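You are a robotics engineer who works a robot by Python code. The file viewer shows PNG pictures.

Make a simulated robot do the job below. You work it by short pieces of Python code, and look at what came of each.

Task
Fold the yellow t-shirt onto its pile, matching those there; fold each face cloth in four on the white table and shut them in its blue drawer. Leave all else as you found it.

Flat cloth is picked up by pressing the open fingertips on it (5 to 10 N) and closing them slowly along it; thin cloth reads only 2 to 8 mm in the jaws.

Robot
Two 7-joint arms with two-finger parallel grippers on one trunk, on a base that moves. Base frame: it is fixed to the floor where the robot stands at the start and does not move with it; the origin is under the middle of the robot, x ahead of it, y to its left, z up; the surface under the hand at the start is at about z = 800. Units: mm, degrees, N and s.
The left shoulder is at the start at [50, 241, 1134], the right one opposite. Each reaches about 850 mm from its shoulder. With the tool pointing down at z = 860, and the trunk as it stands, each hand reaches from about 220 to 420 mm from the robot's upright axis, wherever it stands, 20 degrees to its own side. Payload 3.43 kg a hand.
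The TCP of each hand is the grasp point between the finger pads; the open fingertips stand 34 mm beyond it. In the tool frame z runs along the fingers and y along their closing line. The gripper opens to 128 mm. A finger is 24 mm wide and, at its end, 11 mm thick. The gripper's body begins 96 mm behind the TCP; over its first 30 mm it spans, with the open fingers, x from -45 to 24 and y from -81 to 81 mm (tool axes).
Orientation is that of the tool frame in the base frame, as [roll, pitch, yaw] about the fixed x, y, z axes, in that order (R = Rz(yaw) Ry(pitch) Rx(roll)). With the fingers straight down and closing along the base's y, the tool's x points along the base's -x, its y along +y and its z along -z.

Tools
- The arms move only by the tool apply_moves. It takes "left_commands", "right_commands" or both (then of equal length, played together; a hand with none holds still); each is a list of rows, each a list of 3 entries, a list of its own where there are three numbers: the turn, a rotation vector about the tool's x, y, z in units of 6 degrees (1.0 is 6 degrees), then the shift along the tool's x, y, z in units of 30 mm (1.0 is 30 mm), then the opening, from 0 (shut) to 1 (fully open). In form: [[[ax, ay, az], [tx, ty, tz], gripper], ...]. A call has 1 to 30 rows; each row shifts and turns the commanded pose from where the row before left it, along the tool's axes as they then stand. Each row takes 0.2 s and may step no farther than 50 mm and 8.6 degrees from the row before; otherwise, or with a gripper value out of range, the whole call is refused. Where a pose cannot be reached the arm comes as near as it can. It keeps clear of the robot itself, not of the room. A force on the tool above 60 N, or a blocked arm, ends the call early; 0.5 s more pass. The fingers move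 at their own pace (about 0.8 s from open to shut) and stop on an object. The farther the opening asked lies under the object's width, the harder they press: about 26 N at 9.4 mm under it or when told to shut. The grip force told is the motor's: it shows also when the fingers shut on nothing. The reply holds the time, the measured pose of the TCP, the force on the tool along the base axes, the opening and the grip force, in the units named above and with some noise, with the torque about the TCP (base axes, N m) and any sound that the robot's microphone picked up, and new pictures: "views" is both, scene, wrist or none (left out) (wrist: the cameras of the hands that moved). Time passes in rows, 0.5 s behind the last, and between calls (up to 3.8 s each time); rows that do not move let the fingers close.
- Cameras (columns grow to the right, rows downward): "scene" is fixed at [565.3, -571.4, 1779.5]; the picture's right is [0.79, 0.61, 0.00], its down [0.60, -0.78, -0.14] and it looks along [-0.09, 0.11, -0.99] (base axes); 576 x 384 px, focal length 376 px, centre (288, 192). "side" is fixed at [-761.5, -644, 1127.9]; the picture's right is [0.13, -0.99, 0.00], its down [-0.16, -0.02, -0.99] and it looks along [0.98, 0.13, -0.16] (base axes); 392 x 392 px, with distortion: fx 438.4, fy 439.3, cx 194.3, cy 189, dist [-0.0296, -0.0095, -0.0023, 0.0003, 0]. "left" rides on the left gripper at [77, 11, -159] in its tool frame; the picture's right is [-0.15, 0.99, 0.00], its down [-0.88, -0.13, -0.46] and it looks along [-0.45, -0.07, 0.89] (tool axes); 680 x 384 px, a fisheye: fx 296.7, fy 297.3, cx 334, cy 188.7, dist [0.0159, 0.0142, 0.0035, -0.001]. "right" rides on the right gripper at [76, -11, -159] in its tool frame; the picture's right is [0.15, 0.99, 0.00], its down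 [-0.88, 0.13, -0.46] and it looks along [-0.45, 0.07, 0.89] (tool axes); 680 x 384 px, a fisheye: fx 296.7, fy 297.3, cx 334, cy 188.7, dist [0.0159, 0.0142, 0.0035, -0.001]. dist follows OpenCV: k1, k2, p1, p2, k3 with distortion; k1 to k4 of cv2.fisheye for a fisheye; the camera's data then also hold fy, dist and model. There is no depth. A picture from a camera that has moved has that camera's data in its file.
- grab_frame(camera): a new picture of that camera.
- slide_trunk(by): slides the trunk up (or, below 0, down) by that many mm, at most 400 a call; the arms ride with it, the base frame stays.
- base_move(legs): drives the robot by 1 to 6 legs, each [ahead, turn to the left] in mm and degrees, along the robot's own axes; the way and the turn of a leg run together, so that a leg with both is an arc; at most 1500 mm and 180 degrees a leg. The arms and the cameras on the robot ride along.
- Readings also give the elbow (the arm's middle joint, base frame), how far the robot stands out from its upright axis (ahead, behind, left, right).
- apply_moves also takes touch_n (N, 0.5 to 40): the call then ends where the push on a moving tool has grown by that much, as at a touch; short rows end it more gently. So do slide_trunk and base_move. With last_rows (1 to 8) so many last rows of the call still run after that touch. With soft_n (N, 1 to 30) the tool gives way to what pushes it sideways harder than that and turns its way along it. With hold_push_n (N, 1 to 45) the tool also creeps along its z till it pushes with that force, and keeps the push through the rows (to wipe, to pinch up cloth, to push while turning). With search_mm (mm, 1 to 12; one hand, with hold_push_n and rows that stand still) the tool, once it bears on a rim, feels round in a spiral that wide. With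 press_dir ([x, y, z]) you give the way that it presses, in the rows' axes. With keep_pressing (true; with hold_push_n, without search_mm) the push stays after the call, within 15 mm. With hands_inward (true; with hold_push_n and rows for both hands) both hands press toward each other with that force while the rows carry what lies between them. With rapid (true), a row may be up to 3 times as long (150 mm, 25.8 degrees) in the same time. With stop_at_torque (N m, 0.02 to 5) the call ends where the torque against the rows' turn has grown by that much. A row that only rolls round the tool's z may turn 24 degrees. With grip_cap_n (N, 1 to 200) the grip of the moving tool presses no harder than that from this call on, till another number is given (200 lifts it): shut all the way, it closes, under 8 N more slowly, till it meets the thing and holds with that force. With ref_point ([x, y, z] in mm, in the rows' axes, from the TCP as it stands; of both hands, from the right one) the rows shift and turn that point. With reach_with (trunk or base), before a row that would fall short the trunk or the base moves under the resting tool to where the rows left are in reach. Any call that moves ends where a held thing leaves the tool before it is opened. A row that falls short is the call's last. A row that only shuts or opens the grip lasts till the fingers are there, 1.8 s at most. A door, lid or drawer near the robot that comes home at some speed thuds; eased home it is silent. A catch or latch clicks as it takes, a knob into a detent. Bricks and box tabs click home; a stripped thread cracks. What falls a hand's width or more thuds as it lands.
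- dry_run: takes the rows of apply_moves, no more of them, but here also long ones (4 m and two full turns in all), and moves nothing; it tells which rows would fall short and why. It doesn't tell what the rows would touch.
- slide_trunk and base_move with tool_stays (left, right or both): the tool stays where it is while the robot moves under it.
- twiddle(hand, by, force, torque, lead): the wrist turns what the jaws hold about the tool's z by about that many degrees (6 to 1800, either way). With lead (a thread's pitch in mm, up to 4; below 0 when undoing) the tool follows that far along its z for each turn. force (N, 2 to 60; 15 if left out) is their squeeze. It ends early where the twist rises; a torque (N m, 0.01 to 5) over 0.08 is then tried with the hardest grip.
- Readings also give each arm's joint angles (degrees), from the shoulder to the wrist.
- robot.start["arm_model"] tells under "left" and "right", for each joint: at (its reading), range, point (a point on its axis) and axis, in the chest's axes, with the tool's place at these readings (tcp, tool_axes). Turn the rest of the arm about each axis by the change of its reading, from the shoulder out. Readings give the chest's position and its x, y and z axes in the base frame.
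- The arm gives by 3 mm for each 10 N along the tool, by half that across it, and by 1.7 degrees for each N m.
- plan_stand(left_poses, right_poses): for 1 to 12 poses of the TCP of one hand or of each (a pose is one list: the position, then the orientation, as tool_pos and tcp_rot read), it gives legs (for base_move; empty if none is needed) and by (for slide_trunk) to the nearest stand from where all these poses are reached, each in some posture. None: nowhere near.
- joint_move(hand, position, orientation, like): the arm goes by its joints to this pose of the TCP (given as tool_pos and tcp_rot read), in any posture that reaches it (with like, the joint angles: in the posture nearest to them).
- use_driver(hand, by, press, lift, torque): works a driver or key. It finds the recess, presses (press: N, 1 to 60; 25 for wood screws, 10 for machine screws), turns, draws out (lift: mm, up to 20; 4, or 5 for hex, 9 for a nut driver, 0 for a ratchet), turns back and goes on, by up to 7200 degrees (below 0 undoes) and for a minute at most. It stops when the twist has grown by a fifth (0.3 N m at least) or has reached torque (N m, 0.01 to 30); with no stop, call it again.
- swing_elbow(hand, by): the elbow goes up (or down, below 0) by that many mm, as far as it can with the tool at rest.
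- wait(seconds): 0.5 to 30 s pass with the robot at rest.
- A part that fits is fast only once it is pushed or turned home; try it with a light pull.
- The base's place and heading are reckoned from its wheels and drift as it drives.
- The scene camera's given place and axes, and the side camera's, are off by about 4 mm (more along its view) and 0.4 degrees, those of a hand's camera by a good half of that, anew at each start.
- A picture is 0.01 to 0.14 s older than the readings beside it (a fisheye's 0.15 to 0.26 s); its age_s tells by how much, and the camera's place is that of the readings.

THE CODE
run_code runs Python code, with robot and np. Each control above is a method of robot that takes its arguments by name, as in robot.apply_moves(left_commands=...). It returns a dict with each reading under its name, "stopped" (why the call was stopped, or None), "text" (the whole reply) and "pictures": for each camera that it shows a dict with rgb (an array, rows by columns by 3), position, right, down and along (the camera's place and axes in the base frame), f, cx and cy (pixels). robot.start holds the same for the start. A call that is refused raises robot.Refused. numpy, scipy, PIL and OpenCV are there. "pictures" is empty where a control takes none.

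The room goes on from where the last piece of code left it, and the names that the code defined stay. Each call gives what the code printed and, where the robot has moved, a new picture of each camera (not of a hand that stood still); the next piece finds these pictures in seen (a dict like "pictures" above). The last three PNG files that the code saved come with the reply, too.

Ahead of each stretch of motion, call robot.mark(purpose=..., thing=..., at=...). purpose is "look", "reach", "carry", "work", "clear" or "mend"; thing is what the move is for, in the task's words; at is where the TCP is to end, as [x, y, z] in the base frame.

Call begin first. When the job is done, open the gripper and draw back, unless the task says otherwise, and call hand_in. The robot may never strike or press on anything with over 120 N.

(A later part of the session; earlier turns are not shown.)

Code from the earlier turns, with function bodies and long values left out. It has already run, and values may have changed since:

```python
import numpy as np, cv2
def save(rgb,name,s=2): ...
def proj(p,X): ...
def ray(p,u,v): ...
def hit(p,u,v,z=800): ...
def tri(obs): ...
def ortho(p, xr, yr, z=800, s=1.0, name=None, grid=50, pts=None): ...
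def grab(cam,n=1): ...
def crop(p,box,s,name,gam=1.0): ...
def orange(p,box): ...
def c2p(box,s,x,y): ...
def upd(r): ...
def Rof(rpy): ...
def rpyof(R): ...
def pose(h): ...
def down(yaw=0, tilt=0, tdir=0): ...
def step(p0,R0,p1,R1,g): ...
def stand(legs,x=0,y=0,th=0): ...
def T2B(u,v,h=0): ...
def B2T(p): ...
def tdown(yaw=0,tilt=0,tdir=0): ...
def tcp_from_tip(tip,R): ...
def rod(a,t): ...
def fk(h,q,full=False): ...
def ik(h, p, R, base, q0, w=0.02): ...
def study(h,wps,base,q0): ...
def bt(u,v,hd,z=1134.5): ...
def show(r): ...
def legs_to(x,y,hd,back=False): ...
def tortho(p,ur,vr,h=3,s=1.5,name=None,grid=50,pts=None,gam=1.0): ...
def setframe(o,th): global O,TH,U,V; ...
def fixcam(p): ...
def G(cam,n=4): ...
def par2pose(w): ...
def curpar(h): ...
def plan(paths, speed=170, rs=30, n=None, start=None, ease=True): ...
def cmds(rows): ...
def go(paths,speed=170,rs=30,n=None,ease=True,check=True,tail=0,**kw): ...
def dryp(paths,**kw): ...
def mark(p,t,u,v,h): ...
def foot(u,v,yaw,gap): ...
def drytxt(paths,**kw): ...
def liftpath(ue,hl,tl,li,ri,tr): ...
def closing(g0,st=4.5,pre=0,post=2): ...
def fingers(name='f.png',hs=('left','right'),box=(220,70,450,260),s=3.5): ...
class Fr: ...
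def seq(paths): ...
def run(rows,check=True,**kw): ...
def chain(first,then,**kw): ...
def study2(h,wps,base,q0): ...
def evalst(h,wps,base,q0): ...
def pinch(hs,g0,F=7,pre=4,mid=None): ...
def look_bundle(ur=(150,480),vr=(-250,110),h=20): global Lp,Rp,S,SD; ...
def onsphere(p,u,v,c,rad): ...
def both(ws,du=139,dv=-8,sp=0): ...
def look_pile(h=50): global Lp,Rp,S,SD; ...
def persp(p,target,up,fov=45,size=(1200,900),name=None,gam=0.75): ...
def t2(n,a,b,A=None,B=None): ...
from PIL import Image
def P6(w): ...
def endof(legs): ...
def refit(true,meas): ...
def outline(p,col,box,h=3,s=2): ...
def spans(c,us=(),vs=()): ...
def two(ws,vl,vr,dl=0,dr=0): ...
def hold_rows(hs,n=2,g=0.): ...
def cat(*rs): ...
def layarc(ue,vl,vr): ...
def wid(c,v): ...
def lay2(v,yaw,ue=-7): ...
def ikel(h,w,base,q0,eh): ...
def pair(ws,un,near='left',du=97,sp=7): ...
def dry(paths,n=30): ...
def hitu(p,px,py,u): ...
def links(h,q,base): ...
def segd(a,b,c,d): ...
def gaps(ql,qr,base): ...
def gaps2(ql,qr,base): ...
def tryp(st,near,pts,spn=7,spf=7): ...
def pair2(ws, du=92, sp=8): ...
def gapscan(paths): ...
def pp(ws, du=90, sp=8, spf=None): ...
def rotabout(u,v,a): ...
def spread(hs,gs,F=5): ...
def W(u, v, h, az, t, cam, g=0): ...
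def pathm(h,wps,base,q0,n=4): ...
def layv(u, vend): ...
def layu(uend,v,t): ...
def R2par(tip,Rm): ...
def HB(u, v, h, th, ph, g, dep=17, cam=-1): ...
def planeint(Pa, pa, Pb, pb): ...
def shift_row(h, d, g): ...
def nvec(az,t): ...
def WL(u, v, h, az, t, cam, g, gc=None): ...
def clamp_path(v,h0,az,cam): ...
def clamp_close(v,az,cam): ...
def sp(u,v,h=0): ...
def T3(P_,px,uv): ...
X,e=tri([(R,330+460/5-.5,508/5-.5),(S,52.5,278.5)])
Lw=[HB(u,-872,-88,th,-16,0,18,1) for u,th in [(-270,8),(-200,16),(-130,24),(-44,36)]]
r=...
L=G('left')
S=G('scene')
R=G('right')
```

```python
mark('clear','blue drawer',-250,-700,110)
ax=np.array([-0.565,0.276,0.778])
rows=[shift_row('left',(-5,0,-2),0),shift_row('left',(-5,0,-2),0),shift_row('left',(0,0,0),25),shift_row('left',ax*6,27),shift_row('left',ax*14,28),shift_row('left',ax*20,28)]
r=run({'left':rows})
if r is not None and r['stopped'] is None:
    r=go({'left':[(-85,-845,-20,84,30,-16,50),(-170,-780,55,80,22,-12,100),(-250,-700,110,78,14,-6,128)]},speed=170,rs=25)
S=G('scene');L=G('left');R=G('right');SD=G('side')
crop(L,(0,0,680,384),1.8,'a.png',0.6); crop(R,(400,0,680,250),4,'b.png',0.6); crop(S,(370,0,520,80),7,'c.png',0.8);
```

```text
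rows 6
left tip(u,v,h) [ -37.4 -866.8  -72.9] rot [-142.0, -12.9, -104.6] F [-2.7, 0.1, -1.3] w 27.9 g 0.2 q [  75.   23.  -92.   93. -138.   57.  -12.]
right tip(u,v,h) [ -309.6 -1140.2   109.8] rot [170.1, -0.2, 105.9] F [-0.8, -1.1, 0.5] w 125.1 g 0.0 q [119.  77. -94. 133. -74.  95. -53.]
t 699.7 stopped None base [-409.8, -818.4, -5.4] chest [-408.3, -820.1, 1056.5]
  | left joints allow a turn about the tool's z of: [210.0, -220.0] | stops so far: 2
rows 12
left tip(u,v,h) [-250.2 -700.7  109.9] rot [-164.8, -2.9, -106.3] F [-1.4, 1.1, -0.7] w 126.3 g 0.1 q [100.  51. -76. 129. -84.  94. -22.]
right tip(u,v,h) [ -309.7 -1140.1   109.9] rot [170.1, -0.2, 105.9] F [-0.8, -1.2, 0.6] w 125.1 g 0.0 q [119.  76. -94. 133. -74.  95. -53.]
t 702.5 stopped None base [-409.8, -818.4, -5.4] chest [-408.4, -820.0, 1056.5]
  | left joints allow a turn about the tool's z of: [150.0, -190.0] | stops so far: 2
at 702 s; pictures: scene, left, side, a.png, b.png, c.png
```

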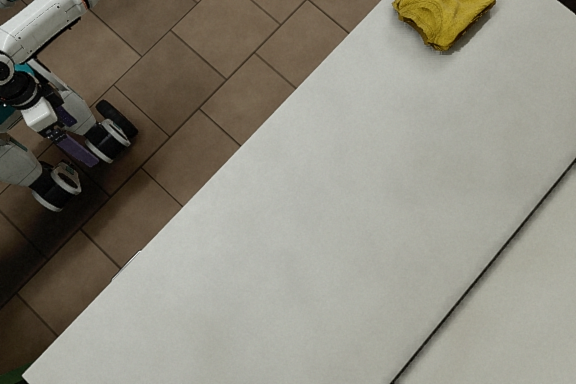

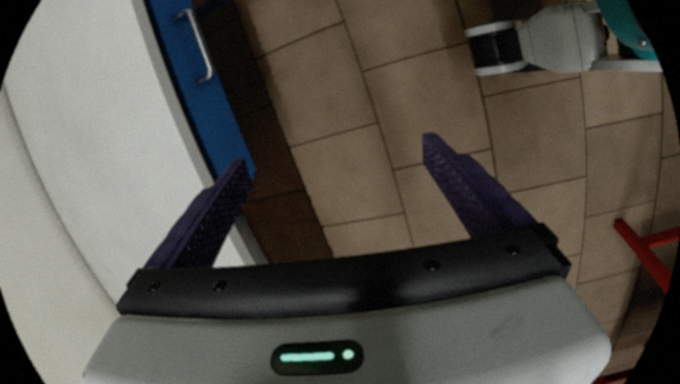

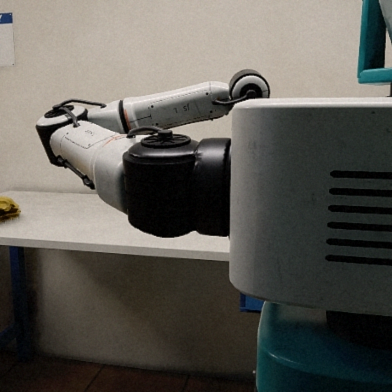

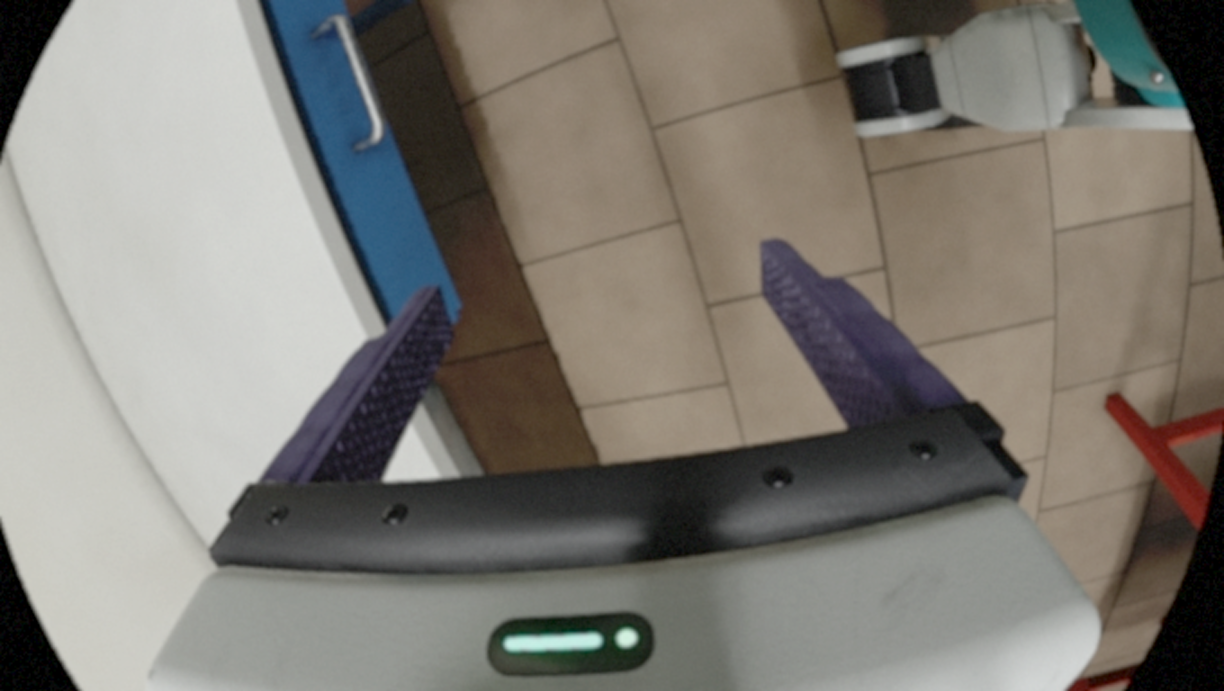

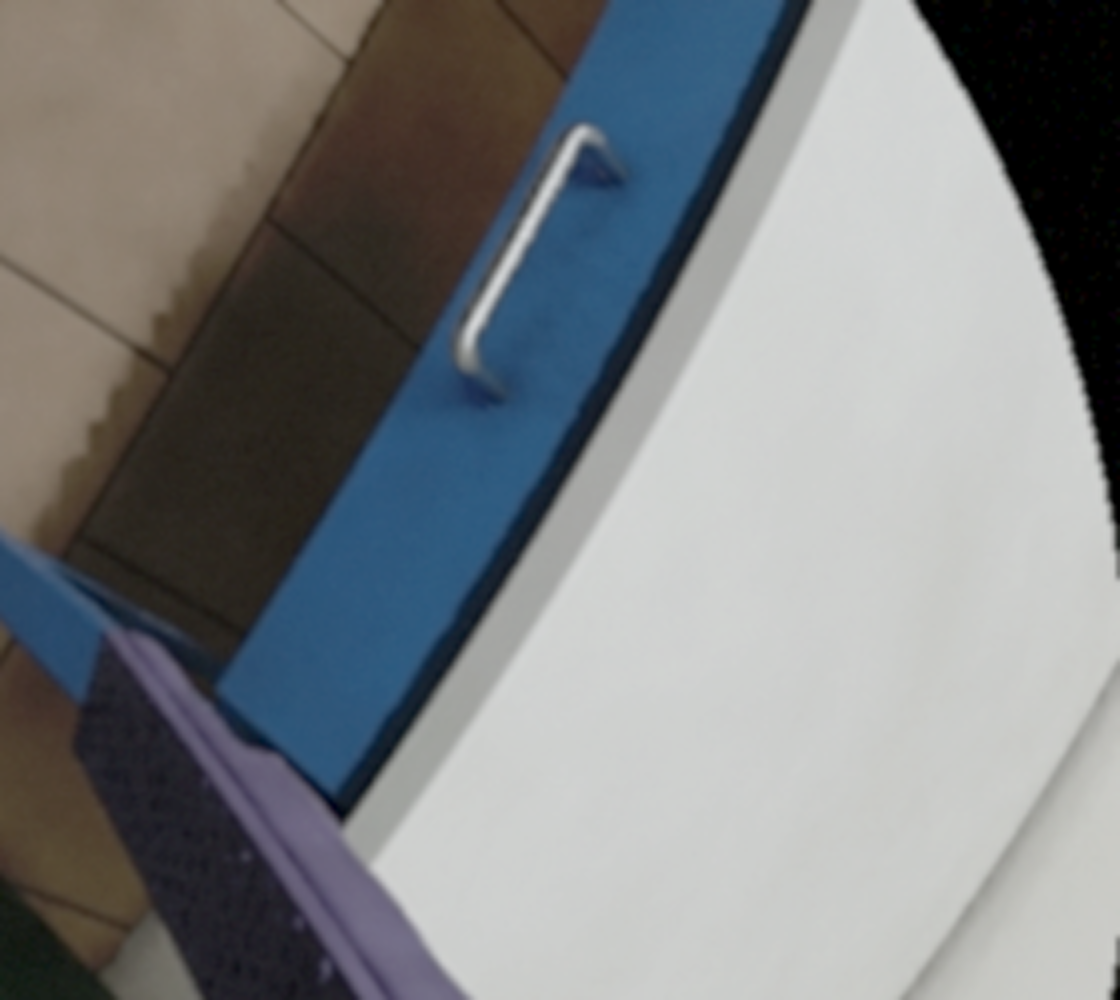

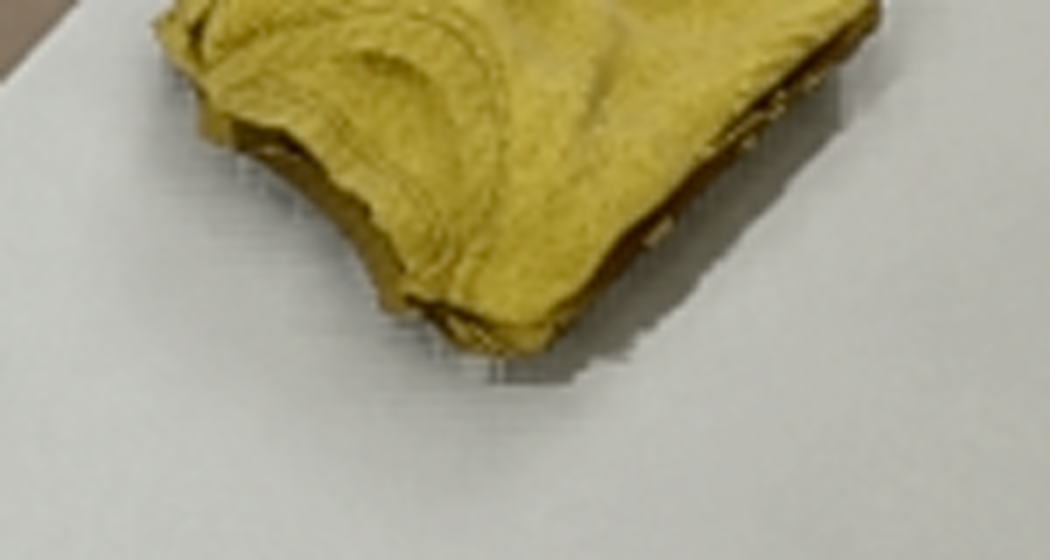

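```python
S=G('scene',10); SD=G('side',6)
S0=robot.start['pictures']['scene']; D0=robot.start['pictures']['side']
Image.fromarray(np.hstack([crop(S0,(95,235,160,300),9,None,0.7),crop(S,(95,235,160,300),9,None,0.7)])).save('a.png')
Image.fromarray(np.hstack([crop(S0,(0,0,576,384),1.2,None),crop(S,(0,0,576,384),1.2,None)])).save('b.png')
Image.fromarray(np.hstack([crop(D0,(0,150,300,340),2.2,None,0.7),crop(SD,(0,150,300,340),2.2,None,0.7)])).save('c.png')
print([np.round(B2T(hit(R,400+520/4-.5,243/4-.5,800-88)),1), np.round(B2T(hit(L,362/1.8-.5,78/1.8-.5,800-88)),1)])
```

```text
[array([ -28.3, -895.5,  -88. ]), array([ -31.2, -888.7,  -88. ])]
at 702 s; pictures: a.png, b.png, c.png
```

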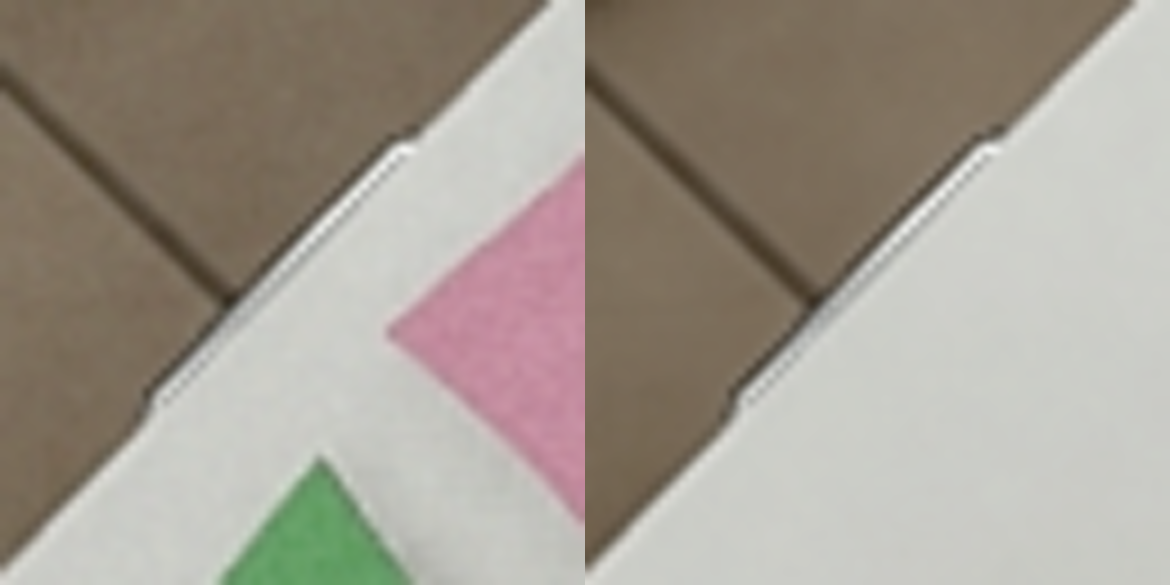

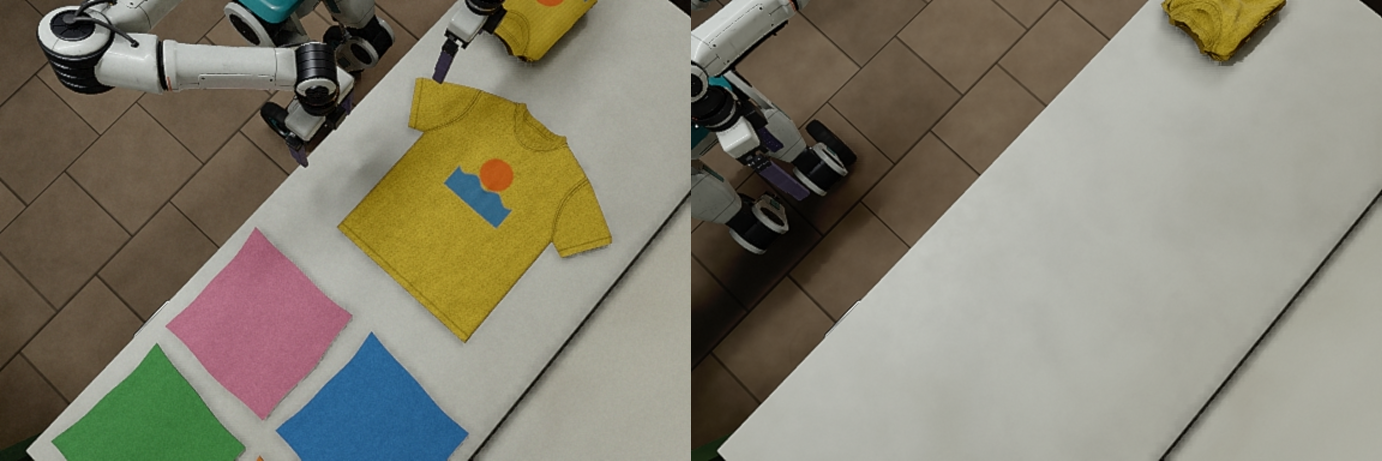

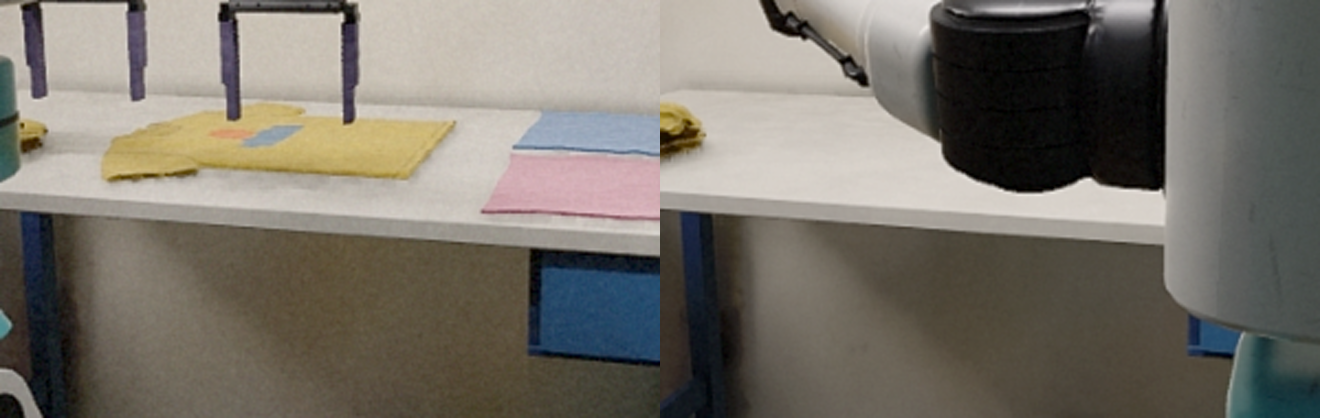

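Request:
hand_in()

```text
Handed in.
```

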